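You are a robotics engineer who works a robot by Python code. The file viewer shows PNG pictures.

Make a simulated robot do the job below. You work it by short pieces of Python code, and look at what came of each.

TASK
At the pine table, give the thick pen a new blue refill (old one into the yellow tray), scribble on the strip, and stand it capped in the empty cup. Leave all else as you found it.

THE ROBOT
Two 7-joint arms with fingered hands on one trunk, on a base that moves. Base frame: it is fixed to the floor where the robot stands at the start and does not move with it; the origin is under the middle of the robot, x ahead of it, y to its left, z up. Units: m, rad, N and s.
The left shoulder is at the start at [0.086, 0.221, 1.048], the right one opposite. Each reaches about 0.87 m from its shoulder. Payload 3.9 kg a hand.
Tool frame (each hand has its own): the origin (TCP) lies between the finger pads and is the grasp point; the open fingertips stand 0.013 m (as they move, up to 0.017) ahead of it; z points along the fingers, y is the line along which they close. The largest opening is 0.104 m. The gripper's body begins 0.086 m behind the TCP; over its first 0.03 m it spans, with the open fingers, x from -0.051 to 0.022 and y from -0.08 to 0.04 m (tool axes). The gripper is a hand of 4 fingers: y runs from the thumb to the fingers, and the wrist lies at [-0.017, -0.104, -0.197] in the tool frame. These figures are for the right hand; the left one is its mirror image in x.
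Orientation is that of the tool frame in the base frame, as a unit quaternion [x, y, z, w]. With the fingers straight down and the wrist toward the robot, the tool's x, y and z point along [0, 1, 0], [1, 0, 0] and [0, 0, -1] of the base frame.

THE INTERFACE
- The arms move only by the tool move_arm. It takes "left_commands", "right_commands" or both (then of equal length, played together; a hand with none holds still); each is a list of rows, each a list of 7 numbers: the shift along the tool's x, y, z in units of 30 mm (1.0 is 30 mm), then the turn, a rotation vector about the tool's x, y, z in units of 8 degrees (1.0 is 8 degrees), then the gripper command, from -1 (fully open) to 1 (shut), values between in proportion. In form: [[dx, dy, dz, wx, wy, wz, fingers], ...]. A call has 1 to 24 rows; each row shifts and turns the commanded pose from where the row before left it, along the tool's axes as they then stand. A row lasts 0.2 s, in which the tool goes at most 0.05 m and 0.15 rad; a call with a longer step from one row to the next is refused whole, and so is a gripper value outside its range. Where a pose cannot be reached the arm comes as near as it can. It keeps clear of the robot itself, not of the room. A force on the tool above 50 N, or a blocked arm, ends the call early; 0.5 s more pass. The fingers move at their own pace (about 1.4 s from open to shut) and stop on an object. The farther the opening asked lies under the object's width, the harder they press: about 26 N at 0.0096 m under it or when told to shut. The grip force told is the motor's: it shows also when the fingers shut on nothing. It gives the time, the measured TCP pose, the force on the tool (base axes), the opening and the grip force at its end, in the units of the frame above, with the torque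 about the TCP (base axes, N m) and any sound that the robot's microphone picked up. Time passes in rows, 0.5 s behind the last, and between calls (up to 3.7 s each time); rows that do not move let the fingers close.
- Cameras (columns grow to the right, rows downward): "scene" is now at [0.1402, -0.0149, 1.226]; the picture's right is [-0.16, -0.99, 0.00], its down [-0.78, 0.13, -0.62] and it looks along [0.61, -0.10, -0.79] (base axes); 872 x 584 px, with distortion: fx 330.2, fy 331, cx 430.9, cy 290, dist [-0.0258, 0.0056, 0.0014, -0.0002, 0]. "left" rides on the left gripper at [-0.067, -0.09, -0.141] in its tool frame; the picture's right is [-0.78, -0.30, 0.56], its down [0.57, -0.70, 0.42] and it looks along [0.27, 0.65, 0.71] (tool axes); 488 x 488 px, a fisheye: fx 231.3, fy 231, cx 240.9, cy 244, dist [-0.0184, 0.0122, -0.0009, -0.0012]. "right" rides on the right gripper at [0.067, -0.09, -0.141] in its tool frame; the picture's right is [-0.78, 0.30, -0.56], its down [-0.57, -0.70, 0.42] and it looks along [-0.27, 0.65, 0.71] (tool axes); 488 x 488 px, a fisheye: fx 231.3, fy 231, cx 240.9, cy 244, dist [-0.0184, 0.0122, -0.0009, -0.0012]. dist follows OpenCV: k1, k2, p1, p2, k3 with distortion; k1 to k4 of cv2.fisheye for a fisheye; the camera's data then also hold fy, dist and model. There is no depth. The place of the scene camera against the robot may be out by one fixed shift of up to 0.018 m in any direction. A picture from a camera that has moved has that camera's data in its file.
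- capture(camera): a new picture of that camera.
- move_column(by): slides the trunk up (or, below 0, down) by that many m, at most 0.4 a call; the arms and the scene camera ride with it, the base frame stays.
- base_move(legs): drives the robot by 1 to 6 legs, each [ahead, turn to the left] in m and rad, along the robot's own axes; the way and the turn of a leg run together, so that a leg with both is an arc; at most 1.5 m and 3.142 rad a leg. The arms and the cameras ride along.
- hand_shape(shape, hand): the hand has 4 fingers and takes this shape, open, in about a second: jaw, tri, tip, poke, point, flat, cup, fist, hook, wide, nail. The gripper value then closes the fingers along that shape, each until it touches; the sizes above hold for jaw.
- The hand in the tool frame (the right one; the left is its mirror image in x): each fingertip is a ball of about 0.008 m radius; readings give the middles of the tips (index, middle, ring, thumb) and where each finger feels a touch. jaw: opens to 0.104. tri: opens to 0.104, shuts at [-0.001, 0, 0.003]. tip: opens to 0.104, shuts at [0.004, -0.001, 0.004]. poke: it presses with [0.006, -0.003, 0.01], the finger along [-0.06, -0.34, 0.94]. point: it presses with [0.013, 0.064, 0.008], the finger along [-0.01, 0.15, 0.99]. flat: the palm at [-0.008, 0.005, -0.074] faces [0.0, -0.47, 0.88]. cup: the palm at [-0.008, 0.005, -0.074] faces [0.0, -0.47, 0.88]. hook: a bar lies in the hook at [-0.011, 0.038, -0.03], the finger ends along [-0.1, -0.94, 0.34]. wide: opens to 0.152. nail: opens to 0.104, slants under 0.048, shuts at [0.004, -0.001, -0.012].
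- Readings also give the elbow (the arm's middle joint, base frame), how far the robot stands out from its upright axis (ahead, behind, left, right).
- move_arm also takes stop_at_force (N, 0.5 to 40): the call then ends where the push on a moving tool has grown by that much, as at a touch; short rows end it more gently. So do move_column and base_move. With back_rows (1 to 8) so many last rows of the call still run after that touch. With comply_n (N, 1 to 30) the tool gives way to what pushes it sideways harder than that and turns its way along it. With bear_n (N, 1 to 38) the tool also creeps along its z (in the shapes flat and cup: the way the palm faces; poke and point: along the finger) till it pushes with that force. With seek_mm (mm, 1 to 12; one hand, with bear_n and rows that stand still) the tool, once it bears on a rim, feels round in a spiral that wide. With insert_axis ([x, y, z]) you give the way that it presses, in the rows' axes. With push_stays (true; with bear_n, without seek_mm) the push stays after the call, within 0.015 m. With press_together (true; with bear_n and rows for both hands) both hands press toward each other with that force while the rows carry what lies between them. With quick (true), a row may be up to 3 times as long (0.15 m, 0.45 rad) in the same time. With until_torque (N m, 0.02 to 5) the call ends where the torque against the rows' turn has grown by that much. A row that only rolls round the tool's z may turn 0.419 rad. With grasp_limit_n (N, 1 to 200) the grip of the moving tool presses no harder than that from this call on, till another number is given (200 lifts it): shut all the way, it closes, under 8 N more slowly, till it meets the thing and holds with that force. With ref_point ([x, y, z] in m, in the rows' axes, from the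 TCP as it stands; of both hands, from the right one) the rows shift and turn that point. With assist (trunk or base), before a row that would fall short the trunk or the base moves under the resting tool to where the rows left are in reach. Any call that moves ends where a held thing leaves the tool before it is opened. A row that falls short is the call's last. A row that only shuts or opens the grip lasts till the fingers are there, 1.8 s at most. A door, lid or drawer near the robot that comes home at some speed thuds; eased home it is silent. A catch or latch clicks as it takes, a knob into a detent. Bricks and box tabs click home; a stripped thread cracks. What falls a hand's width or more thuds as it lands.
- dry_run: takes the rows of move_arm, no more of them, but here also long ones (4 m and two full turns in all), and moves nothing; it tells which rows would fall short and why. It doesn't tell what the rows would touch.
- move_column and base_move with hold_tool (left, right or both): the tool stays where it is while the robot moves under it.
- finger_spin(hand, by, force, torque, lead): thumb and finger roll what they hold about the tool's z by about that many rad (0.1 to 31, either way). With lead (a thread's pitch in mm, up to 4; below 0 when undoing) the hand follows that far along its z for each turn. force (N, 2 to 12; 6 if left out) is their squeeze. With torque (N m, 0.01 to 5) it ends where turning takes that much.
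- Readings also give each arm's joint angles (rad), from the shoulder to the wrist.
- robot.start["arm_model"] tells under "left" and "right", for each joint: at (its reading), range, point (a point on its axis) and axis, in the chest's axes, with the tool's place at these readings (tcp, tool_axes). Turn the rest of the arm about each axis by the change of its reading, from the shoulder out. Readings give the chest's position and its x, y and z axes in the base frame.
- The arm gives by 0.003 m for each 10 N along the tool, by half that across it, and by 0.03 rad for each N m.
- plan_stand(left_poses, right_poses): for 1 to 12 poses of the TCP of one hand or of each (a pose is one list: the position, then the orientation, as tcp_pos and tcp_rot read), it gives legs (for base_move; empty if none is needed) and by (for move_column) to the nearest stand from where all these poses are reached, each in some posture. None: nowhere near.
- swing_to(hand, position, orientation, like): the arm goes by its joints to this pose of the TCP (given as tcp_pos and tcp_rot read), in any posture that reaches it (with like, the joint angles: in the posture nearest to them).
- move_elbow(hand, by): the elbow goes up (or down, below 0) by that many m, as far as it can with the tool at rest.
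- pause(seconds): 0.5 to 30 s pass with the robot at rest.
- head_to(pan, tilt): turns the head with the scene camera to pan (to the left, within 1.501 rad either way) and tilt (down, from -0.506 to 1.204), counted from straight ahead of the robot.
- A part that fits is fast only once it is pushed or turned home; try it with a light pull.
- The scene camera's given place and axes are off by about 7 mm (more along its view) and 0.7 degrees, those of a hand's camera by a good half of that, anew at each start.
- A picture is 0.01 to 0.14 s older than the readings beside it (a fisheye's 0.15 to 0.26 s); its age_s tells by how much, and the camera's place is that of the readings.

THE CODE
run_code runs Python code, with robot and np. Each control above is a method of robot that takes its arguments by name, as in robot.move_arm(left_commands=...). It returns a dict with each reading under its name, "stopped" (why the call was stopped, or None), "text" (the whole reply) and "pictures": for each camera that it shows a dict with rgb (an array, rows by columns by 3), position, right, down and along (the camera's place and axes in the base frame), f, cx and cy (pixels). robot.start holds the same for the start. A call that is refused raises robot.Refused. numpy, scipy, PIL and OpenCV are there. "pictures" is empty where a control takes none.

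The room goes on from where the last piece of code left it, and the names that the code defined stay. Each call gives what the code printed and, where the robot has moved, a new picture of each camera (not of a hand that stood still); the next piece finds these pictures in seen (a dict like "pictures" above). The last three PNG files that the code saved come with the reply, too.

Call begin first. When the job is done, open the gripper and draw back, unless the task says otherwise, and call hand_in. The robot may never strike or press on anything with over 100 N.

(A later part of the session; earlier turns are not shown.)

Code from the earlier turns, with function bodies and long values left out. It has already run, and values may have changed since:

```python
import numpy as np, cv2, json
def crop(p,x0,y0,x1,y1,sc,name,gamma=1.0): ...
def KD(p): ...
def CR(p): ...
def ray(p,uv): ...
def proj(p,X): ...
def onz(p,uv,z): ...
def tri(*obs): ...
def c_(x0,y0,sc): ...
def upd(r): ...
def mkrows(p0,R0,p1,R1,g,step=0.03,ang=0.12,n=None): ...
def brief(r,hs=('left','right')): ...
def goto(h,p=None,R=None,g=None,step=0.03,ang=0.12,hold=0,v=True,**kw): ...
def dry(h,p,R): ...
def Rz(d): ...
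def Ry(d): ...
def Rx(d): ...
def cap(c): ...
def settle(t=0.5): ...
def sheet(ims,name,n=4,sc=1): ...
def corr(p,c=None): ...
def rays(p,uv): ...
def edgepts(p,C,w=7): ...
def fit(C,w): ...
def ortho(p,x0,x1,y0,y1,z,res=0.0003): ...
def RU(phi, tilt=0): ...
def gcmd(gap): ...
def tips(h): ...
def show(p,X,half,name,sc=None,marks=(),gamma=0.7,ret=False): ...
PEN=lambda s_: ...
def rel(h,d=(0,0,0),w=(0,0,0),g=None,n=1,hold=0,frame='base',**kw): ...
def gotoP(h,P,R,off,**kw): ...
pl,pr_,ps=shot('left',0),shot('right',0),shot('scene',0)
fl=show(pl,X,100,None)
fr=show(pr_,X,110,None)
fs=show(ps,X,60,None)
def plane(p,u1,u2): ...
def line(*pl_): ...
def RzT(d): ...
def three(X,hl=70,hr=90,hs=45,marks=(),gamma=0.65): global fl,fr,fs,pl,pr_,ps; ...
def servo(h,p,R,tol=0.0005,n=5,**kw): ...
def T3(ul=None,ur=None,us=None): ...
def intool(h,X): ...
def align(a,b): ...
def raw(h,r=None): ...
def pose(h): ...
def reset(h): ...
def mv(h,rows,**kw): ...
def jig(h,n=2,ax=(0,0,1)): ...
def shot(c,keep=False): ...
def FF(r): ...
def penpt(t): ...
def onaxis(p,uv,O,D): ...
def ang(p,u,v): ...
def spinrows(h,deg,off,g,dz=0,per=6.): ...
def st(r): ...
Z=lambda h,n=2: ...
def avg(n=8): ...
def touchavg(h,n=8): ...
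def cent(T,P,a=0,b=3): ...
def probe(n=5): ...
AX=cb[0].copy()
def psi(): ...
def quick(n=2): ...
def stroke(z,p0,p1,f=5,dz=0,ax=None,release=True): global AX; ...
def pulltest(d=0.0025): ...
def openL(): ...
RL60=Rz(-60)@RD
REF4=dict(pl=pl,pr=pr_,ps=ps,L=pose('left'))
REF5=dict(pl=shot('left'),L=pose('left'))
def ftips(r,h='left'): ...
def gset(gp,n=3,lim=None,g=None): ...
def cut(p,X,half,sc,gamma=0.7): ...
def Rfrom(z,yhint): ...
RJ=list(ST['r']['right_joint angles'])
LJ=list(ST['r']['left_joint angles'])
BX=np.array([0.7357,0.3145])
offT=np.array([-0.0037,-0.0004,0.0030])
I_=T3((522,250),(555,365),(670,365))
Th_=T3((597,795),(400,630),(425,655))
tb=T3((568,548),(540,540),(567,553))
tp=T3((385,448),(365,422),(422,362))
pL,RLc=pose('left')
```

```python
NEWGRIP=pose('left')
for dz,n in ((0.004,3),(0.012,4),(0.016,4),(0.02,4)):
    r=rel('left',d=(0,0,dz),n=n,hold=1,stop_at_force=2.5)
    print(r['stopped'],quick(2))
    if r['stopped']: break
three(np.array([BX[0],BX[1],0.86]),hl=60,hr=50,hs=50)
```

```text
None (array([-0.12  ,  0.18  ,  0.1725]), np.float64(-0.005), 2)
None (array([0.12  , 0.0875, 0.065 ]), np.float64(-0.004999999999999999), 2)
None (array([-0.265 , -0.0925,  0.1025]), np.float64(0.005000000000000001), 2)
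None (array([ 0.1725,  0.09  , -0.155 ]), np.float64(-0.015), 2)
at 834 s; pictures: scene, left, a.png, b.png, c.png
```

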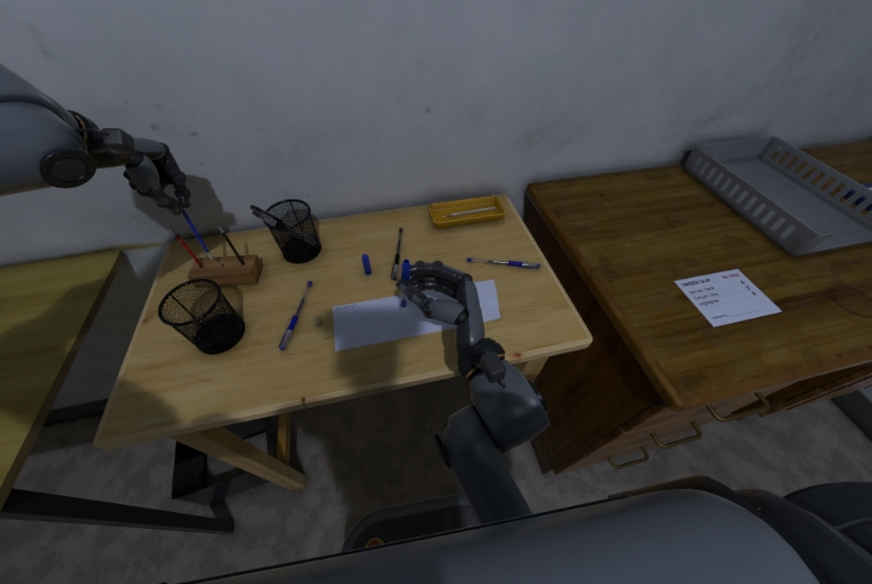

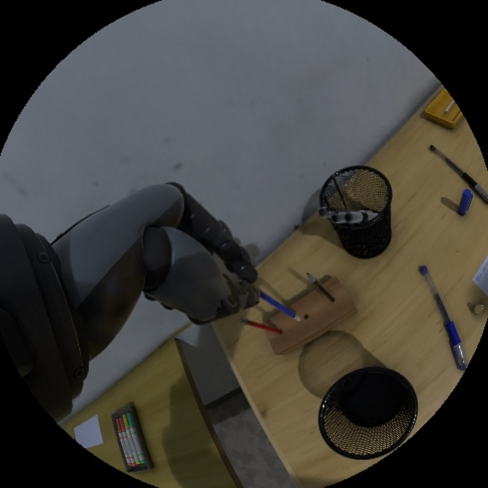

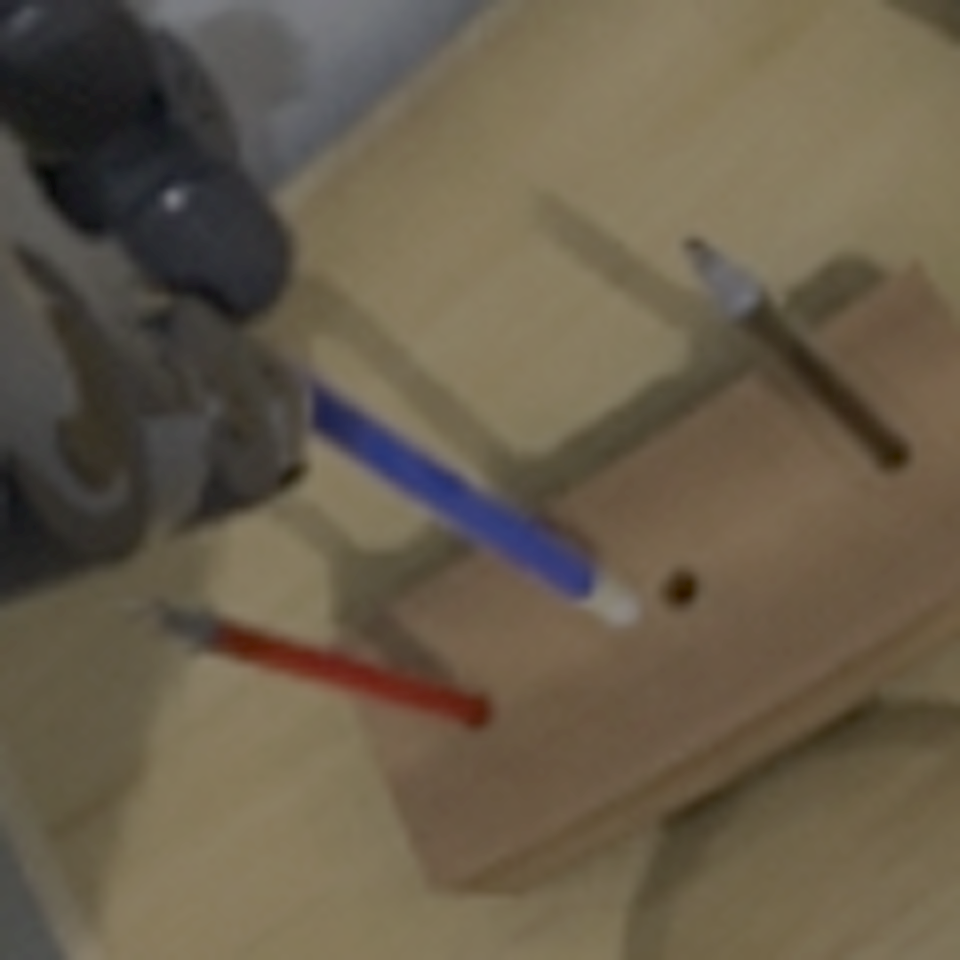

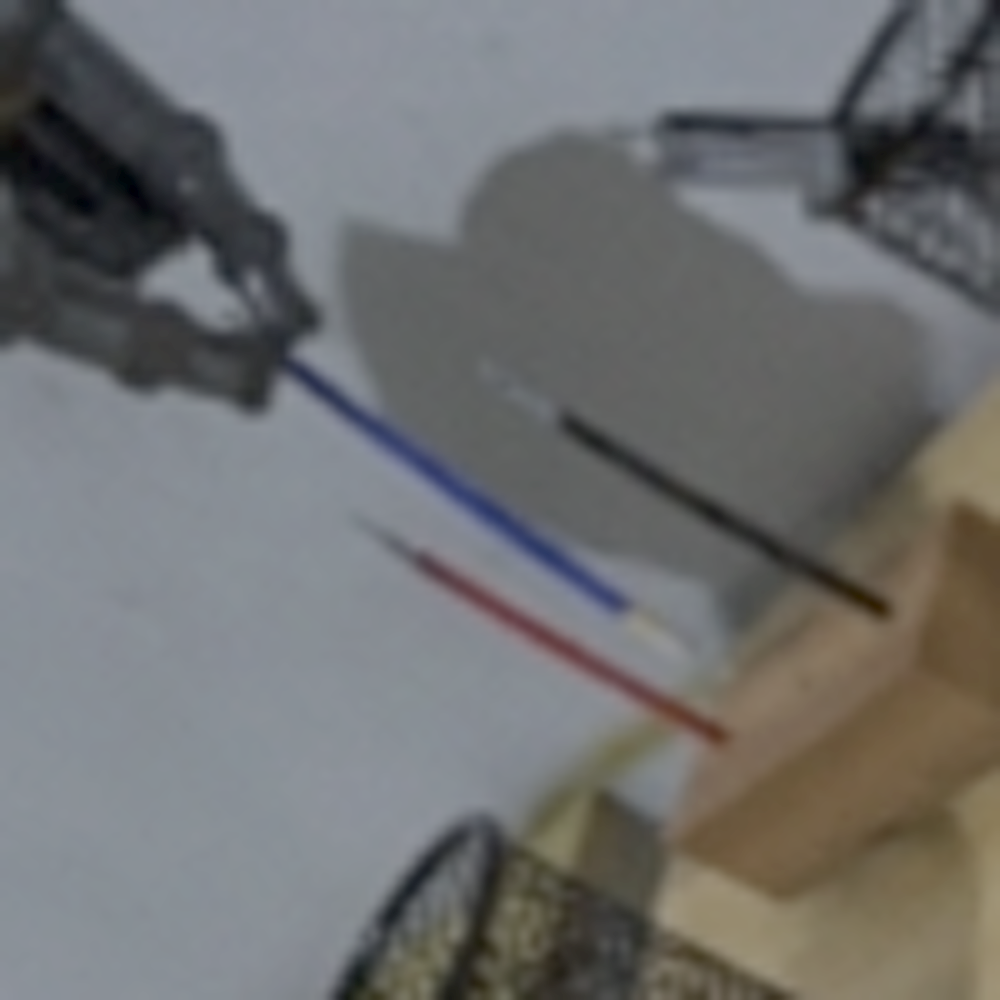

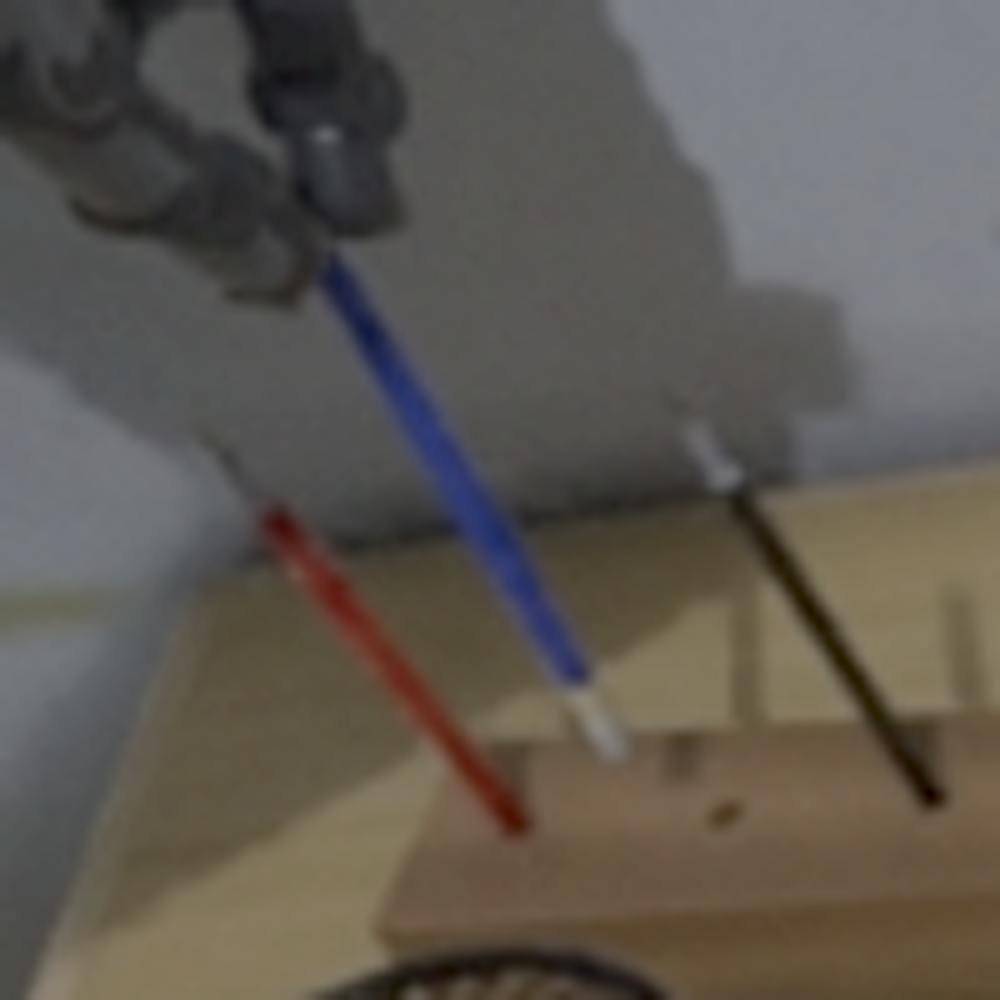

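```python
rel('left',d=(0,0,0.135),n=9,hold=1)
goto('left',np.array([0.68,0.06,1.065]),RL60,step=0.015,ang=0.06,hold=1,v=False)
print(quick(1))
r=upd(robot.base_move(legs=[[-0.12,0]],hold_tool='right'))
reset('left');reset('right')
print(r['stopped'],r['robot x, y, heading'],r['chest position']);brief(r)
print(RJ,r['right_joint angles'])
print(LJ,r['left_joint angles'])
```

```text
(array([-0.02 ,  0.095,  0.225]), np.float64(0.02), 2)
None [0.0008, 0.0024, 0.002] [0.0001, -0.0006, 1.0441]
left p [0.5638 0.0609 1.0638] q [0.965, 0.262, -0.001, -0.001] F [-0.4, -0.2, 0.4] T [0.04, -0.02, -0.01] gap 0.0029 gf 3.2
right p [ 0.5591 -0.0297  0.8794] q [0.599, 0.344, 0.653, -0.31] F [0.5, -0.8, -0.1] T [-0.04, 0.01, -0.01] gap 0.0051 gf 26.6
  > left_touch: [[-0.0041, 0.0021, 0.0028], -, -, [-0.0021, -0.0015, 0.003]]
  > right_touch: [[0.0083, 0.0073, 0.0036], [-0.0111, 0.0058, 0.0033], [-0.0292, 0.0017, 0.0042], [0.0006, -0.0061, 0.0034]]
[-0.199, 0.0, -0.487, 2.037, -0.461, -0.225, 1.895] [-0.204, -0.01, -0.487, 2.042, -0.431, -0.229, 1.855]
[1.819, 0.967, -1.21, 1.724, 1.883, -1.124, 0.169] [2.117, 1.216, -1.628, 1.791, 2.232, -0.977, -0.108]
at 844 s; pictures: scene, left
```

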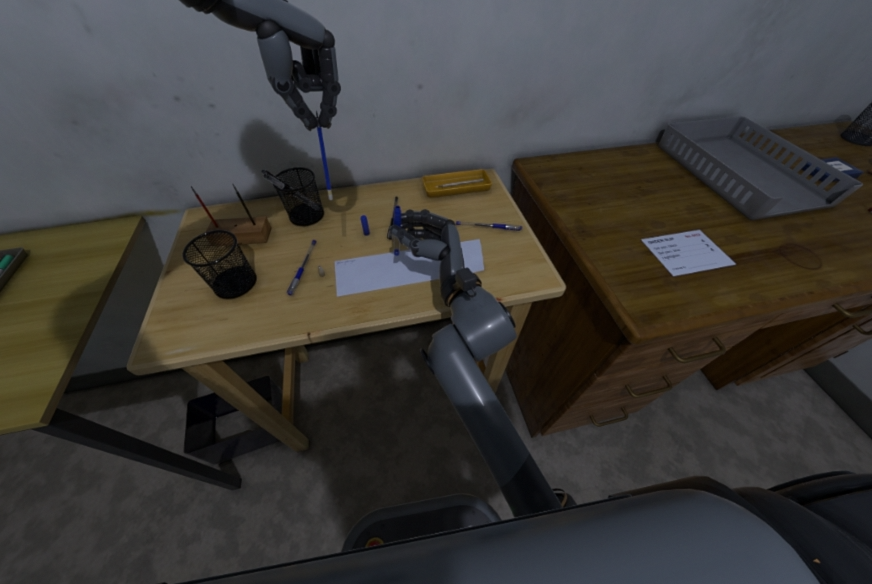

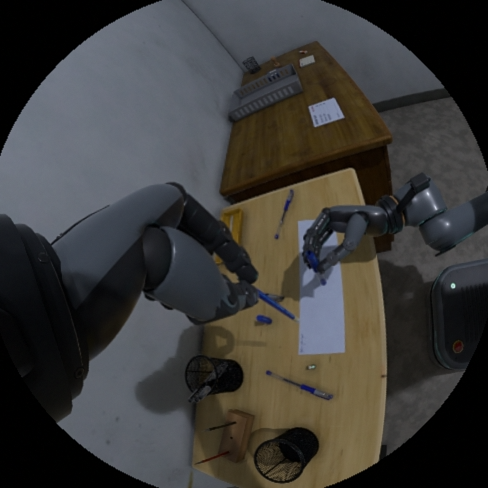

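```python
gotoP('left',np.array([AX[0],AX[1],1.05]),RL60,offT,step=0.015,hold=2,v=False)
jig('left',2)
three(np.array([AX[0],AX[1]-0.003,0.965]),hl=50,hr=100,hs=55)
```

```text
at 848 s; pictures: scene, left, a.png, b.png, c.png
```

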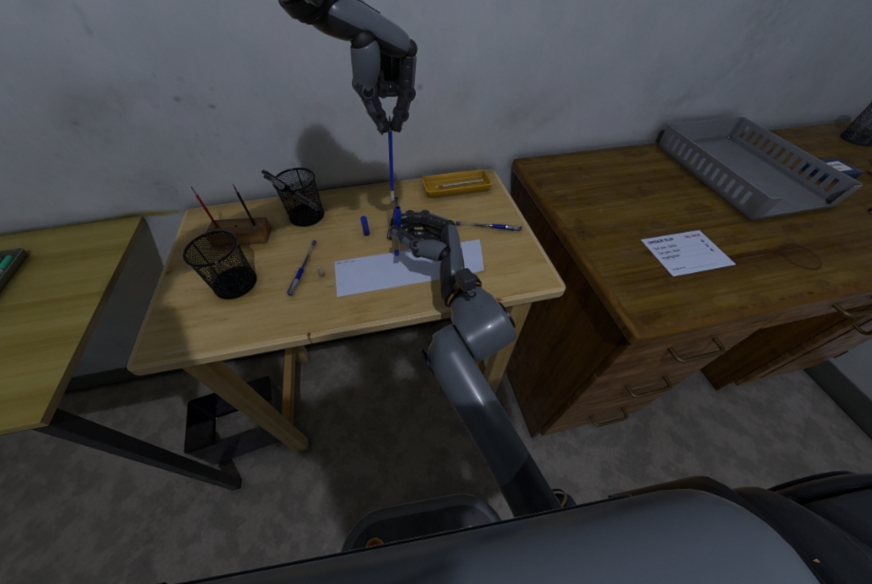

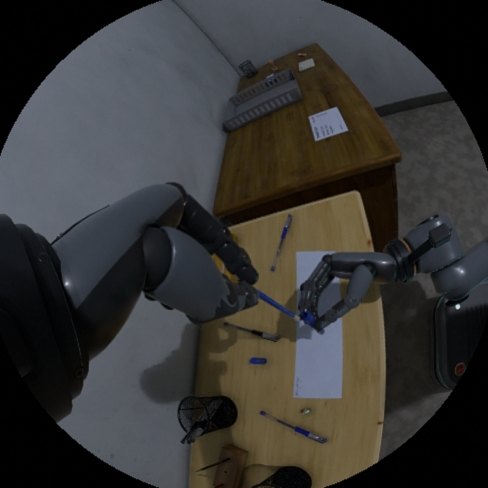

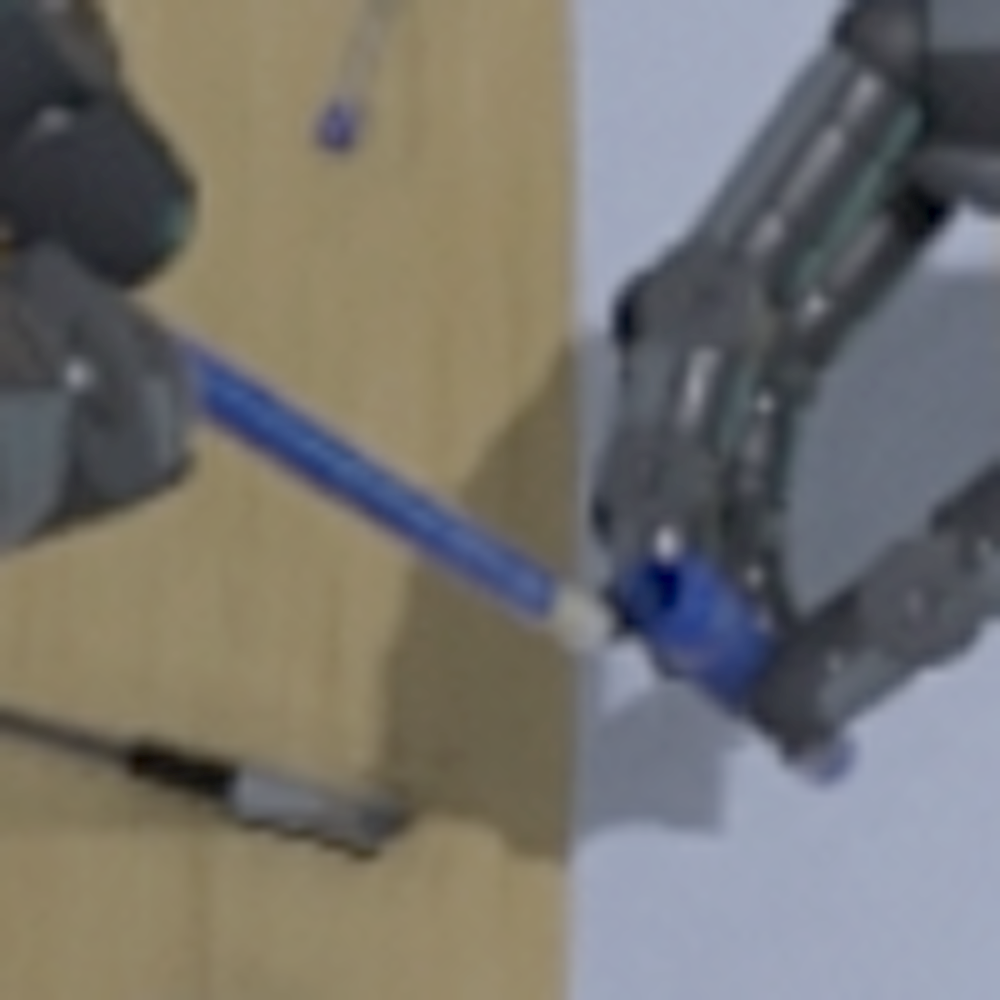

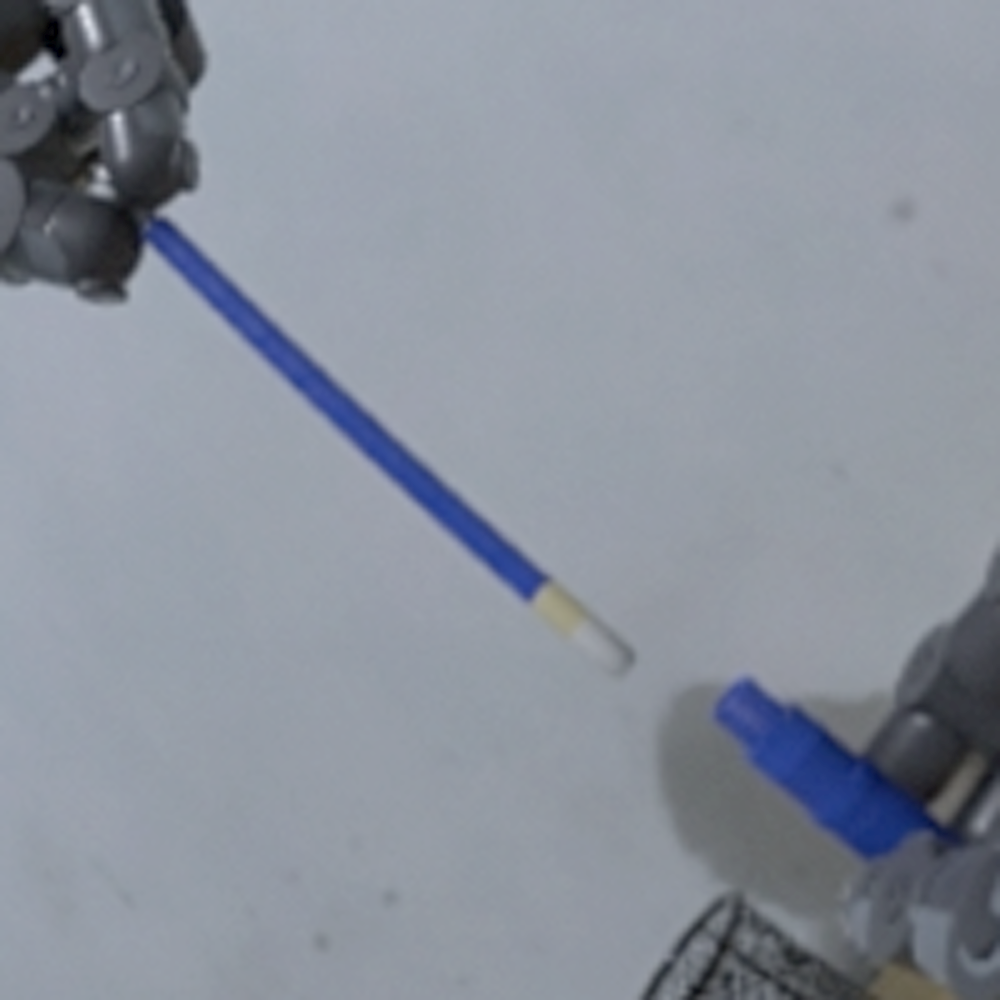

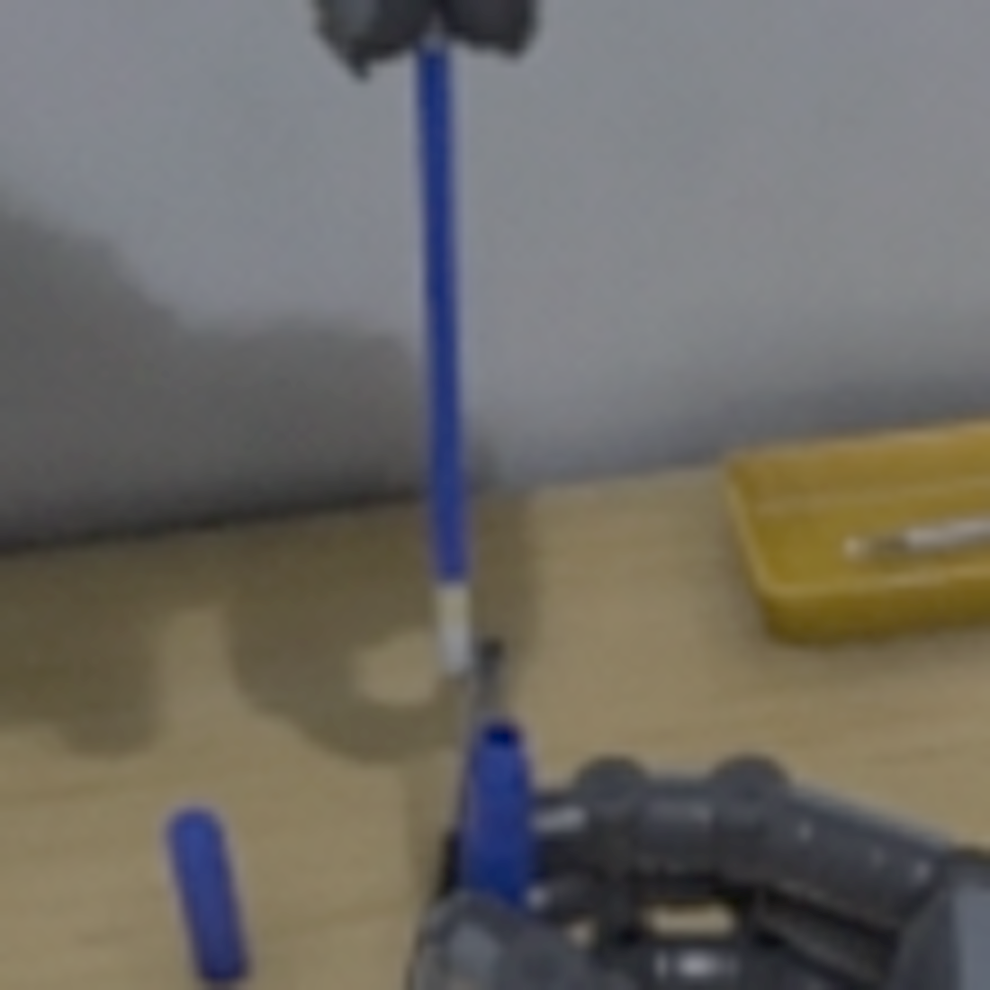

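```python
from scipy.ndimage import map_coordinates
def blueness(p):
    im=p['rgb'].astype(float); return (im[...,2]-0.5*(im[...,0]+im[...,1]))/(im.sum(2)/3+25)
def centreline(p,A,B,hw=6,n=25,F=None):
    # A,B 3D guesses; returns pixel centres
    cp=corr(p);F=blueness(p) if F is None else F
    out=[]
    for t in np.linspace(0,1,n):
        X_=A+(B-A)*t;u=np.array(proj(cp,X_));d=np.array(proj(cp,X_+(B-A)*0.02))-u;d/=np.linalg.norm(d);nn=np.array([-d[1],d[0]])
        for it in range(3):
            s=np.linspace(-hw,hw,8*hw+1)
            v=np.mean([map_coordinates(F,[u[1]+s*nn[1]+k*d[1],u[0]+s*nn[0]+k*d[0]],order=1) for k in (-0.7,0,0.7)],0)
            i=np.argmax(v);bgl=v[:4].mean();bgr=v[-4:].mean()
            hl=(v[i]+bgl)/2;hr=(v[i]+bgr)/2
            a=i
            while a>0 and v[a]>hl:a-=1
            b=i
            while b<len(v)-1 and v[b]>hr:b+=1
            sa=np.interp(hl,[v[a],v[a+1]],[s[a],s[a+1]]) if a+1<len(v) else s[a];sb=np.interp(hr,[v[b],v[b-1]],[s[b],s[b-1]])
            u=u+nn*(sa+sb)/2
        out.append([u[0],u[1],sb-sa])
    return np.array(out)
def rayd(cp,uv):
    r=ray(cp,uv)
    return np.array(r[1]) if isinstance(r,tuple) else np.array(r)
print(ray(corr(pl),(240,240)))
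top=T3((170,365),(152,227),(434,45))[0];bot=T3((550,602),(540,590),(452,583))[0];tail=T3((590,625),(628,667),(456,672))
mouth=T3((654,590),(731,696),(501,735))
print(top,bot,tail,mouth)
for p_ in (pl,pr_,ps):
    c=centreline(p_,top+(bot-top)*0.25,top+(bot-top)*0.92,hw=6 if p_ is not ps else 4)
    print(c[::4].round(2))
```

```text
(array([0.463 , 0.0174, 1.1903]), array([ 0.5487, -0.45  , -0.7046]))
[ 0.5578 -0.0296  1.0413] [ 0.5595 -0.0248  0.9516] (array([ 0.5605, -0.024 ,  0.934 ]), array([1.1, 1.3, 2.2])) (array([ 0.5586, -0.0308,  0.9198]), array([0.4, 1. , 1.4]))
[[266.65 298.68   5.12]
 [271.59 301.9    4.95]
 [276.18 304.78   4.67]
 [280.4  307.46   4.86]
 [284.29 309.96   5.18]
 [287.97 312.15   5.15]
 [291.3  314.33   5.13]]
[[101.37 181.99   5.61]
 [109.41 189.91   5.62]
 [117.88 198.06   5.73]
 [126.81 206.35   5.74]
 [135.99 214.93   5.46]
 [145.48 223.66   5.53]
 [155.24 232.47   5.7 ]]
[[390.18 147.35   3.02]
 [390.4  154.23   2.95]
 [390.7  160.88   2.98]
 [390.86 167.31   3.09]
 [391.02 173.55   3.27]
 [391.24 179.58   3.81]
 [391.5  185.42   3.79]]
at 848 s; pictures: none, as the robot has not moved
```

```python
def fitplane(p,c):
    cp=corr(p);D=np.array([ray(cp,uv[:2])[1] for uv in c]);O=np.array(ray(cp,c[0][:2])[0])
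    n=np.linalg.svd(D)[2][-1];return O,n
def refline(top,bot,ps_=None):
    PL=[]
    for p_,hw in ((pl,6),(pr_,6),(ps,4)):
        c=centreline(p_,top+(bot-top)*0.25,top+(bot-top)*0.92,hw=hw);PL.append(fitplane(p_,c))
    N=np.array([n for O,n in PL]);d=np.linalg.svd(N*np.array([[1],[1.3],[0.7]]))[2][-1];d*=np.sign(d[2])
    return PL,d
PL,d=refline(top,bot);print(d,[round(n@d,4) for O,n in PL],[n.round(2) for O,n in PL])
pL,RLc=pose('left')
Rn=align(d,np.array([0,0,1.]))@RLc
pin=pL+RLc@offT
gotoP('left',pin+np.array([0.0005,-0.001,-0.008]),Rn,offT,step=0.003,ang=0.015,hold=3,v=False)
top=top+np.array([0.0005,-0.001,-0.008]);bot=top+np.array([0,0,-0.09])
three(np.array([0.5586,-0.0308,0.925]),hl=16,hr=24,hs=14)
PL,d=refline(top,bot);print(d)
```

```text
[-0.0017 -0.0608  0.9981] [np.float64(0.0001), np.float64(-0.0), np.float64(0.0002)] [array([0.5 , 0.86, 0.05]), array([ 0.4 , -0.91, -0.06]), array([-0.07, -1.  , -0.06])]
[ 0.0017 -0.0054  1.    ]
at 849 s; pictures: scene, left, a.png, b.png, c.png
```

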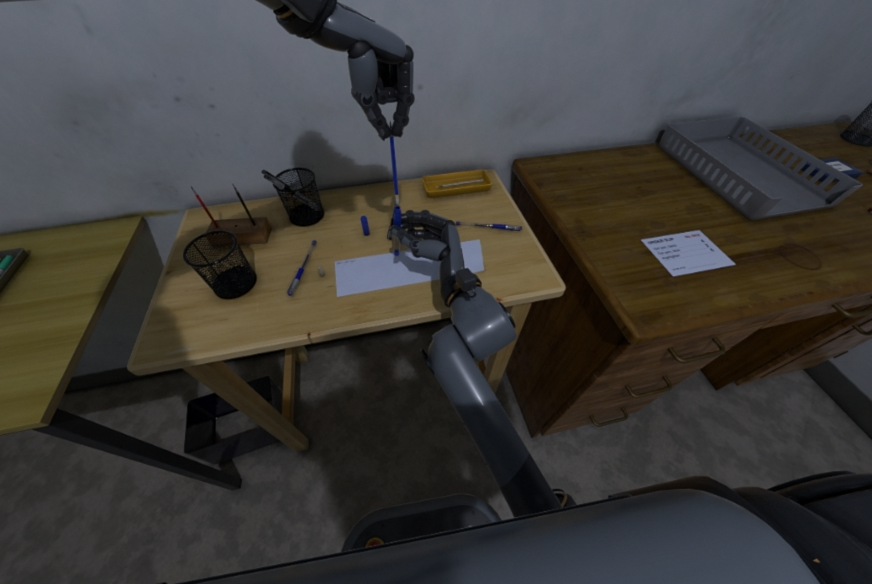

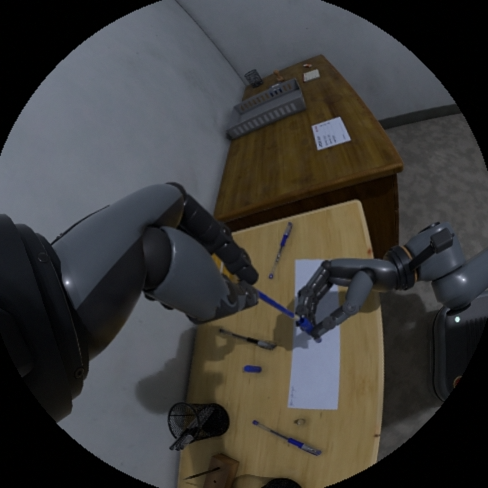

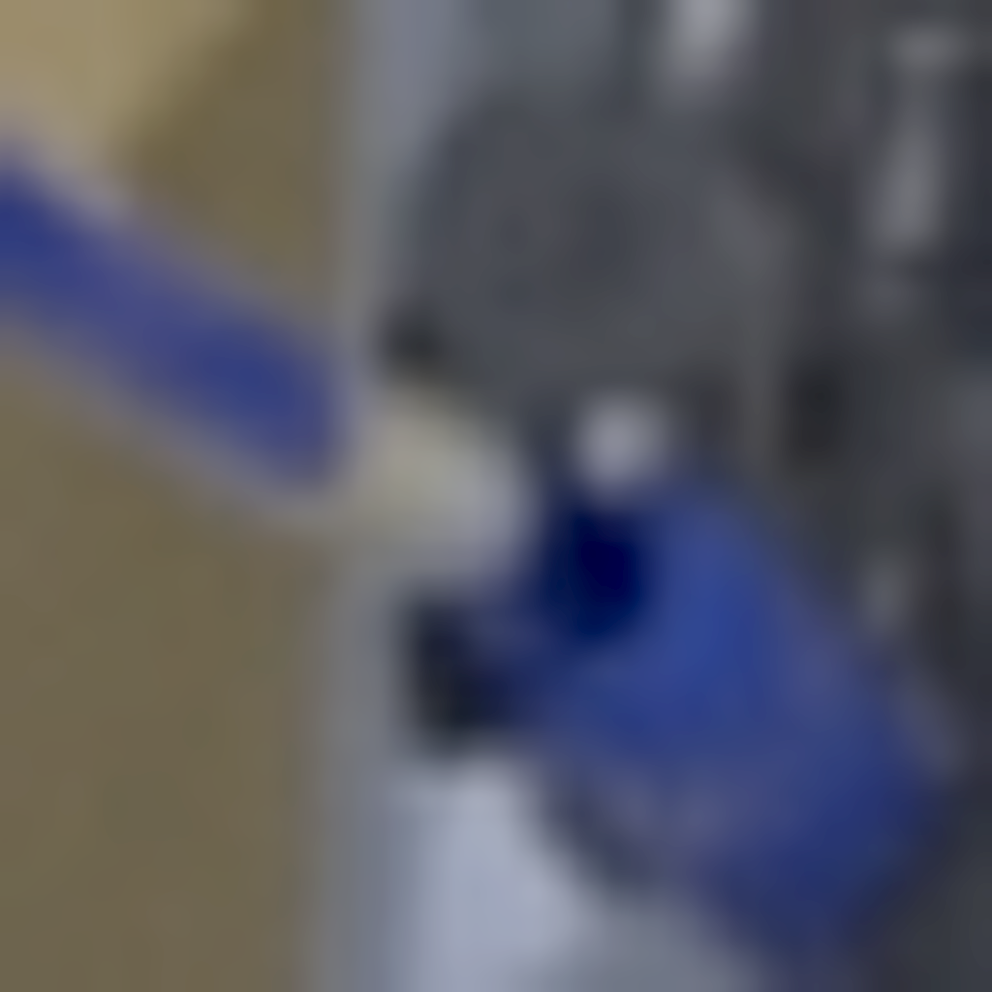

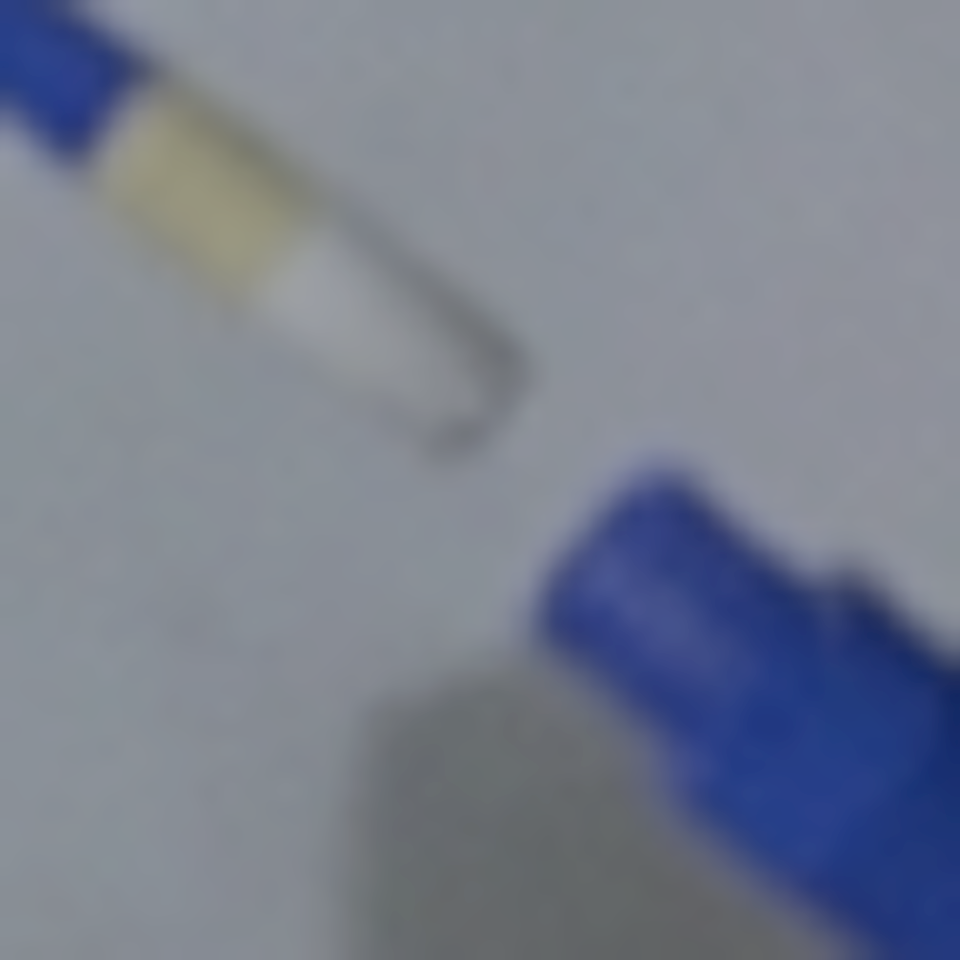

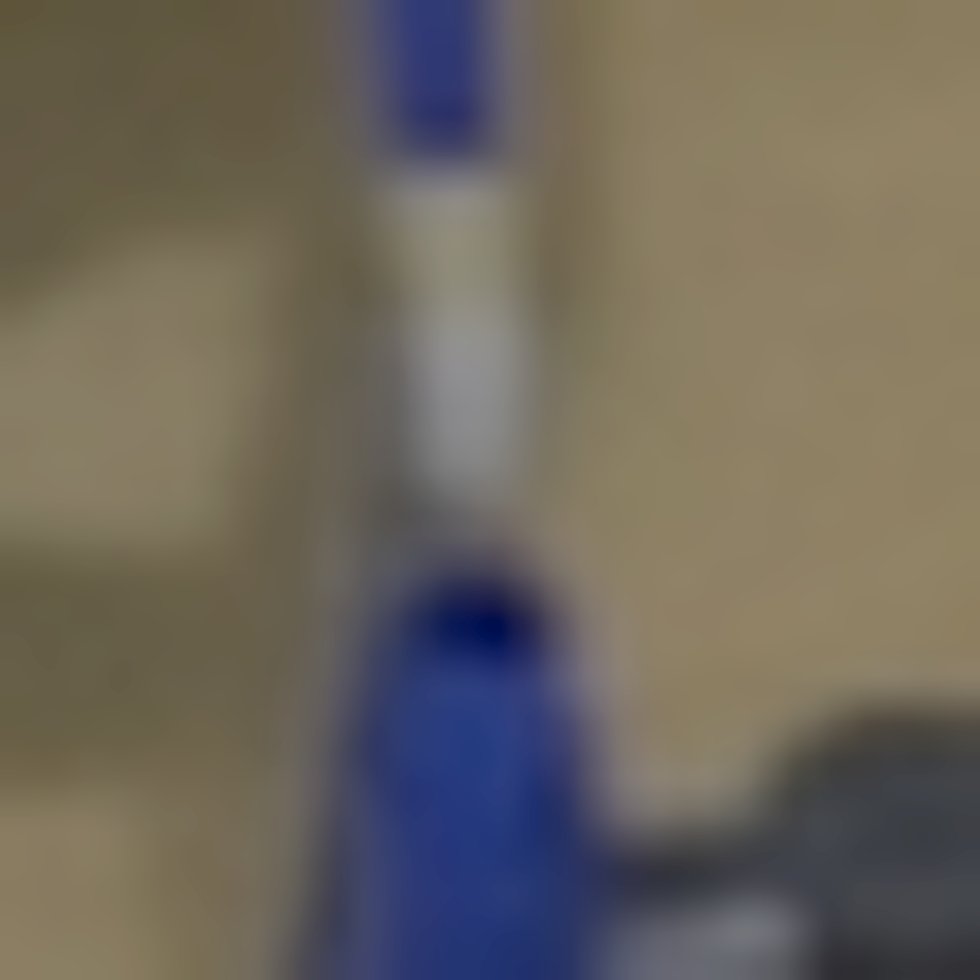

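```python
def offs(uvs,M=np.array([0.5586,-0.0308,0.92])):
    A=[];b=[]
    for (O,n),p_,uv in zip(PL,(pl,pr_,ps),uvs):
        O_,D=ray(corr(p_),uv);s=np.linalg.norm(M-np.array(O_));e=n@np.array(D)*s
        A.append(n[:2]);b.append(e);print(n.round(2),round(e*1000,2))
    w=np.array([1,1.5,0.7]);x=np.linalg.lstsq(np.array(A)*w[:,None],np.array(b)*w,rcond=None)[0];return x
c=centreline(pr_,np.array([0.5586,-0.0308,0.918]),np.array([0.5586,-0.0308,0.902]),hw=11,n=9);print(c.round(2), fr(598,535))
x=offs([fl(570,565),fr(598,535),fs(475,618)]);print(x*1000)
x=offs([fl(570,565),c[1][:2],fs(475,618)]);print(x*1000)
```

```text
[[202.13 261.28  10.26]
 [204.14 263.11  10.35]
 [206.05 265.08  11.32]
 [208.09 266.86  13.42]
 [210.24 268.47  13.98]
 [212.35 270.13  14.03]
 [214.47 271.75  13.71]
 [216.45 273.56  13.63]
 [218.47 275.28  13.62]] (199.425, 258.275)
[-0.51 -0.86 -0.  ] 0.83
[ 0.36 -0.93 -0.01] -1.1
[-0.05 -1.   -0.01] -0.12
[-2.2009  0.3108]
[-0.51 -0.86 -0.  ] 0.83
[ 0.36 -0.93 -0.01] -1.82
[-0.05 -1.   -0.01] -0.12
[-3.0491  0.7079]
at 849 s; pictures: none, as the robot has not moved
```

```python
dd=np.array([-0.0026,0.0005,-0.002])
rel('left',d=dd,n=2,hold=3);top=top+dd;bot=bot+dd
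three(np.array([0.5586,-0.0308,0.925]),hl=16,hr=24,hs=14)
PL,d=refline(top,bot);print(d)
c=centreline(pr_,np.array([0.5586,-0.0308,0.918]),np.array([0.5586,-0.0308,0.902]),hw=11,n=9)
for cc in c[[0,1,4,8]]:
    O,n=PL[1];O_,D=ray(corr(pr_),cc[:2]);print(round(n@D*172,2),end=' ')
print(PL[1][1])
```

```text
[ 0.0054 -0.0051  1.    ]
0.35 0.15 -0.26 -0.72 [ 0.3741 -0.9274 -0.0063]
at 850 s; pictures: scene, left, a.png, b.png, c.png
```

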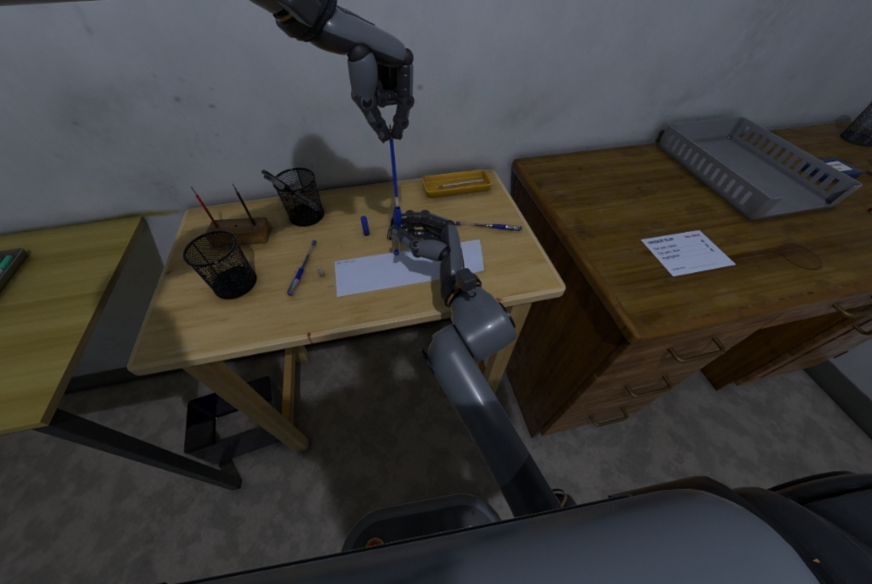

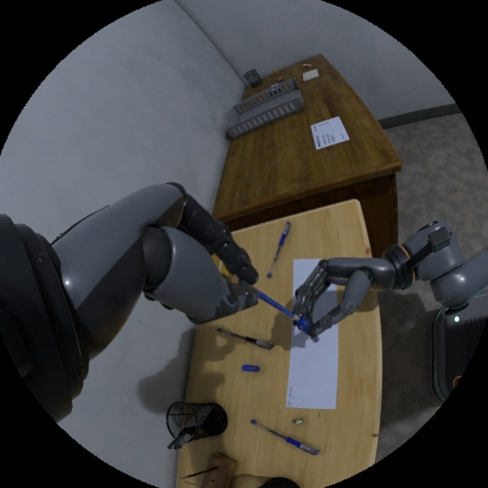

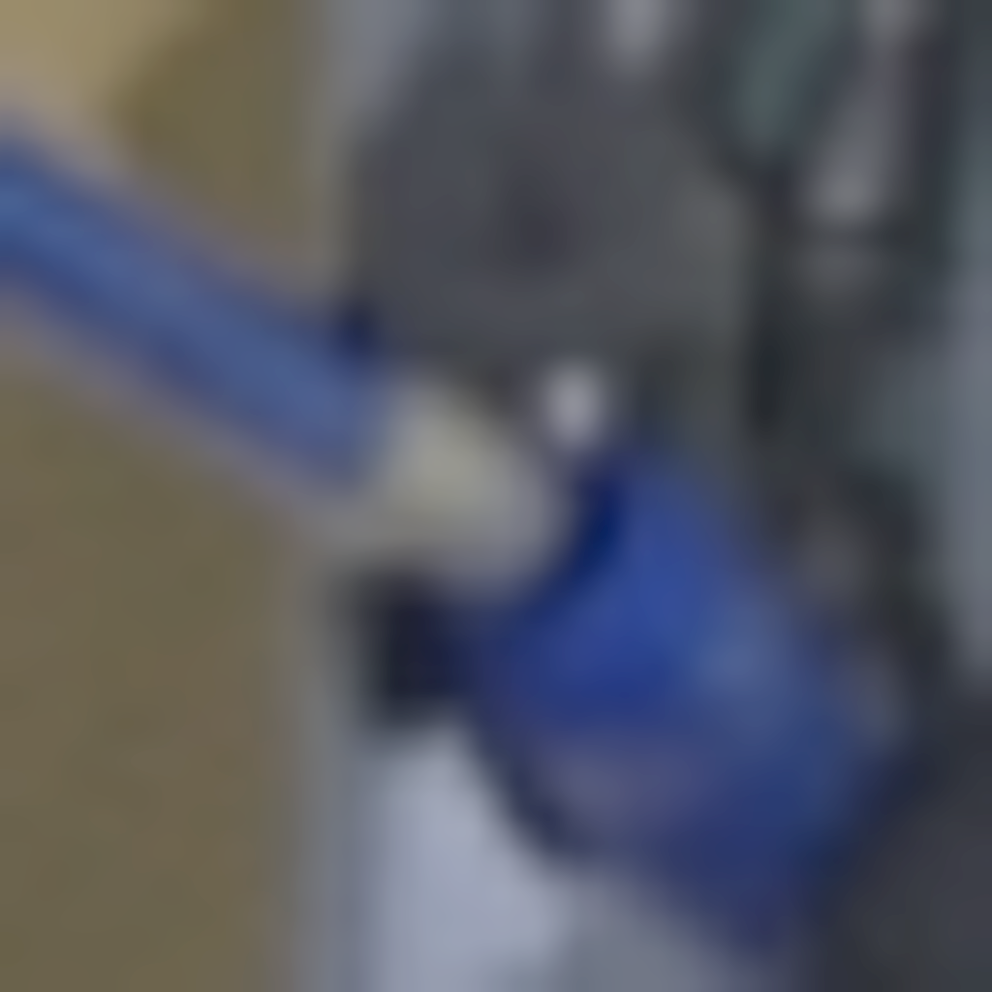

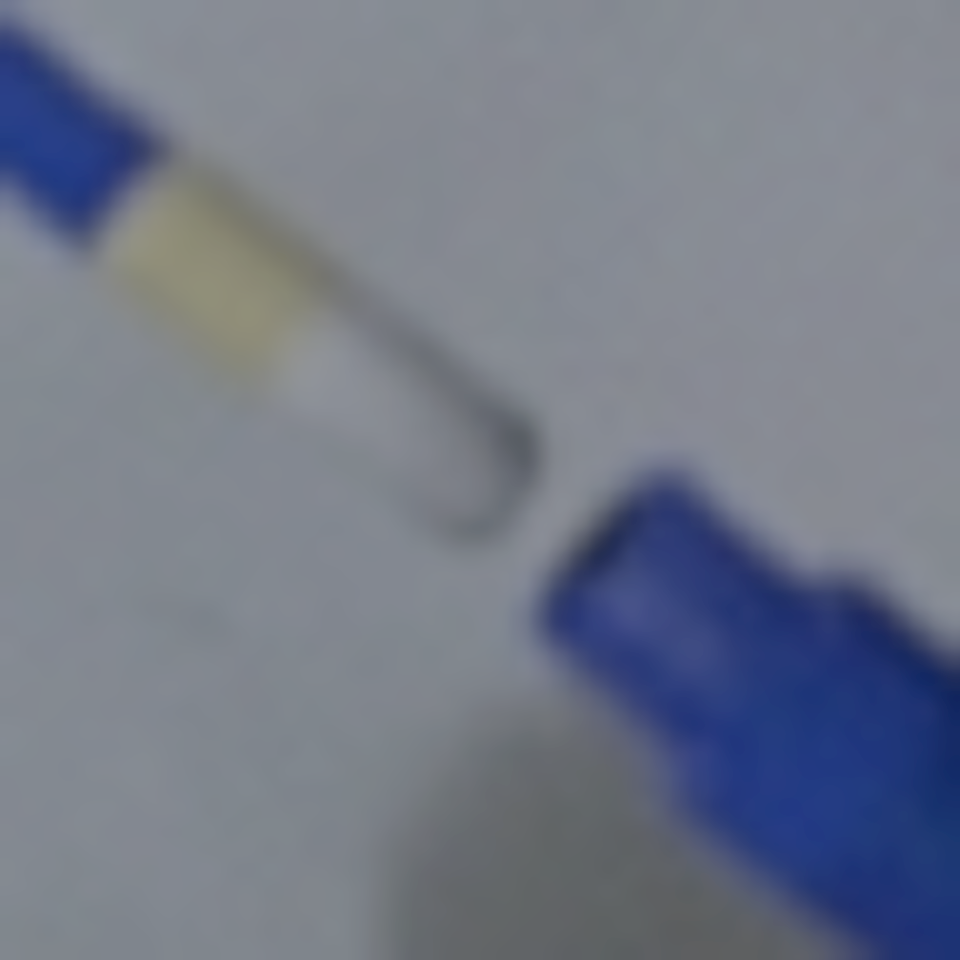

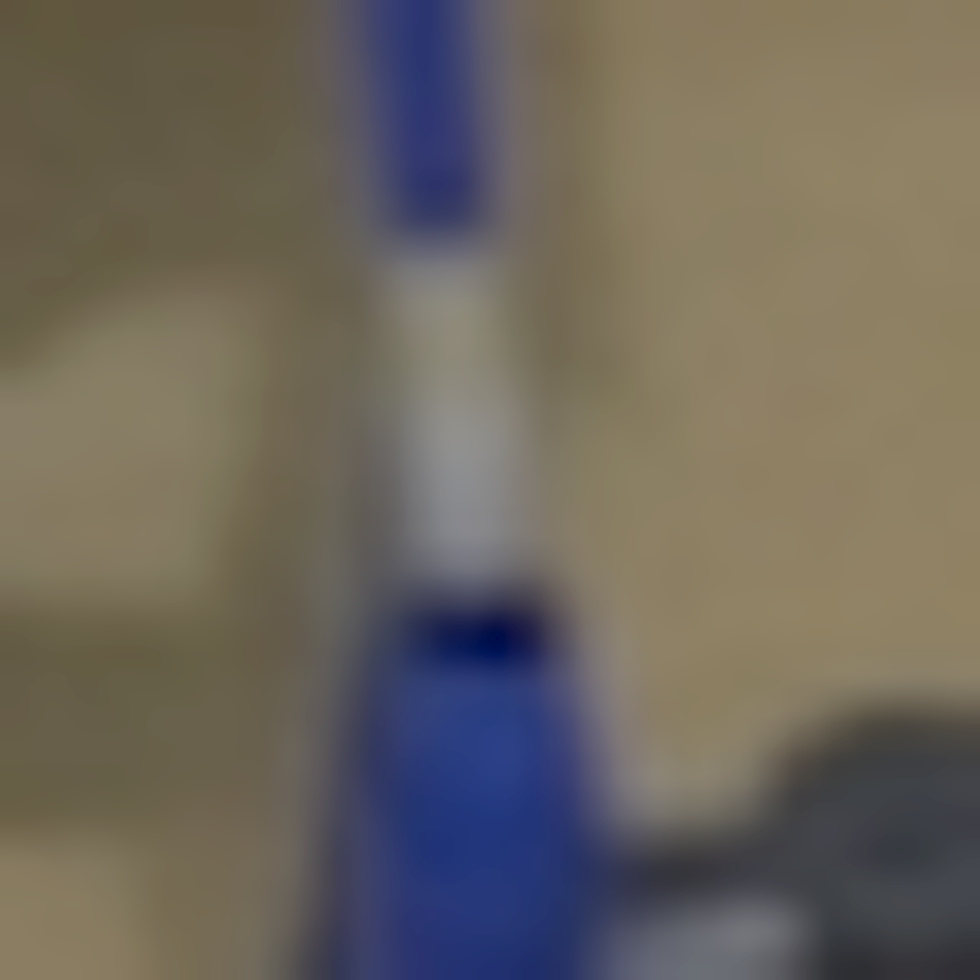

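```python
Xm=np.array([0.5586,-0.028,0.865])
fa=show(REF4['pl'],Xm,75,'a.png'); fb=show(REF5['pl'],Xm,75,'b.png'); fc=show(ps,Xm,36,'c.png')
```

```text
at 850 s; pictures: a.png, b.png, c.png
```

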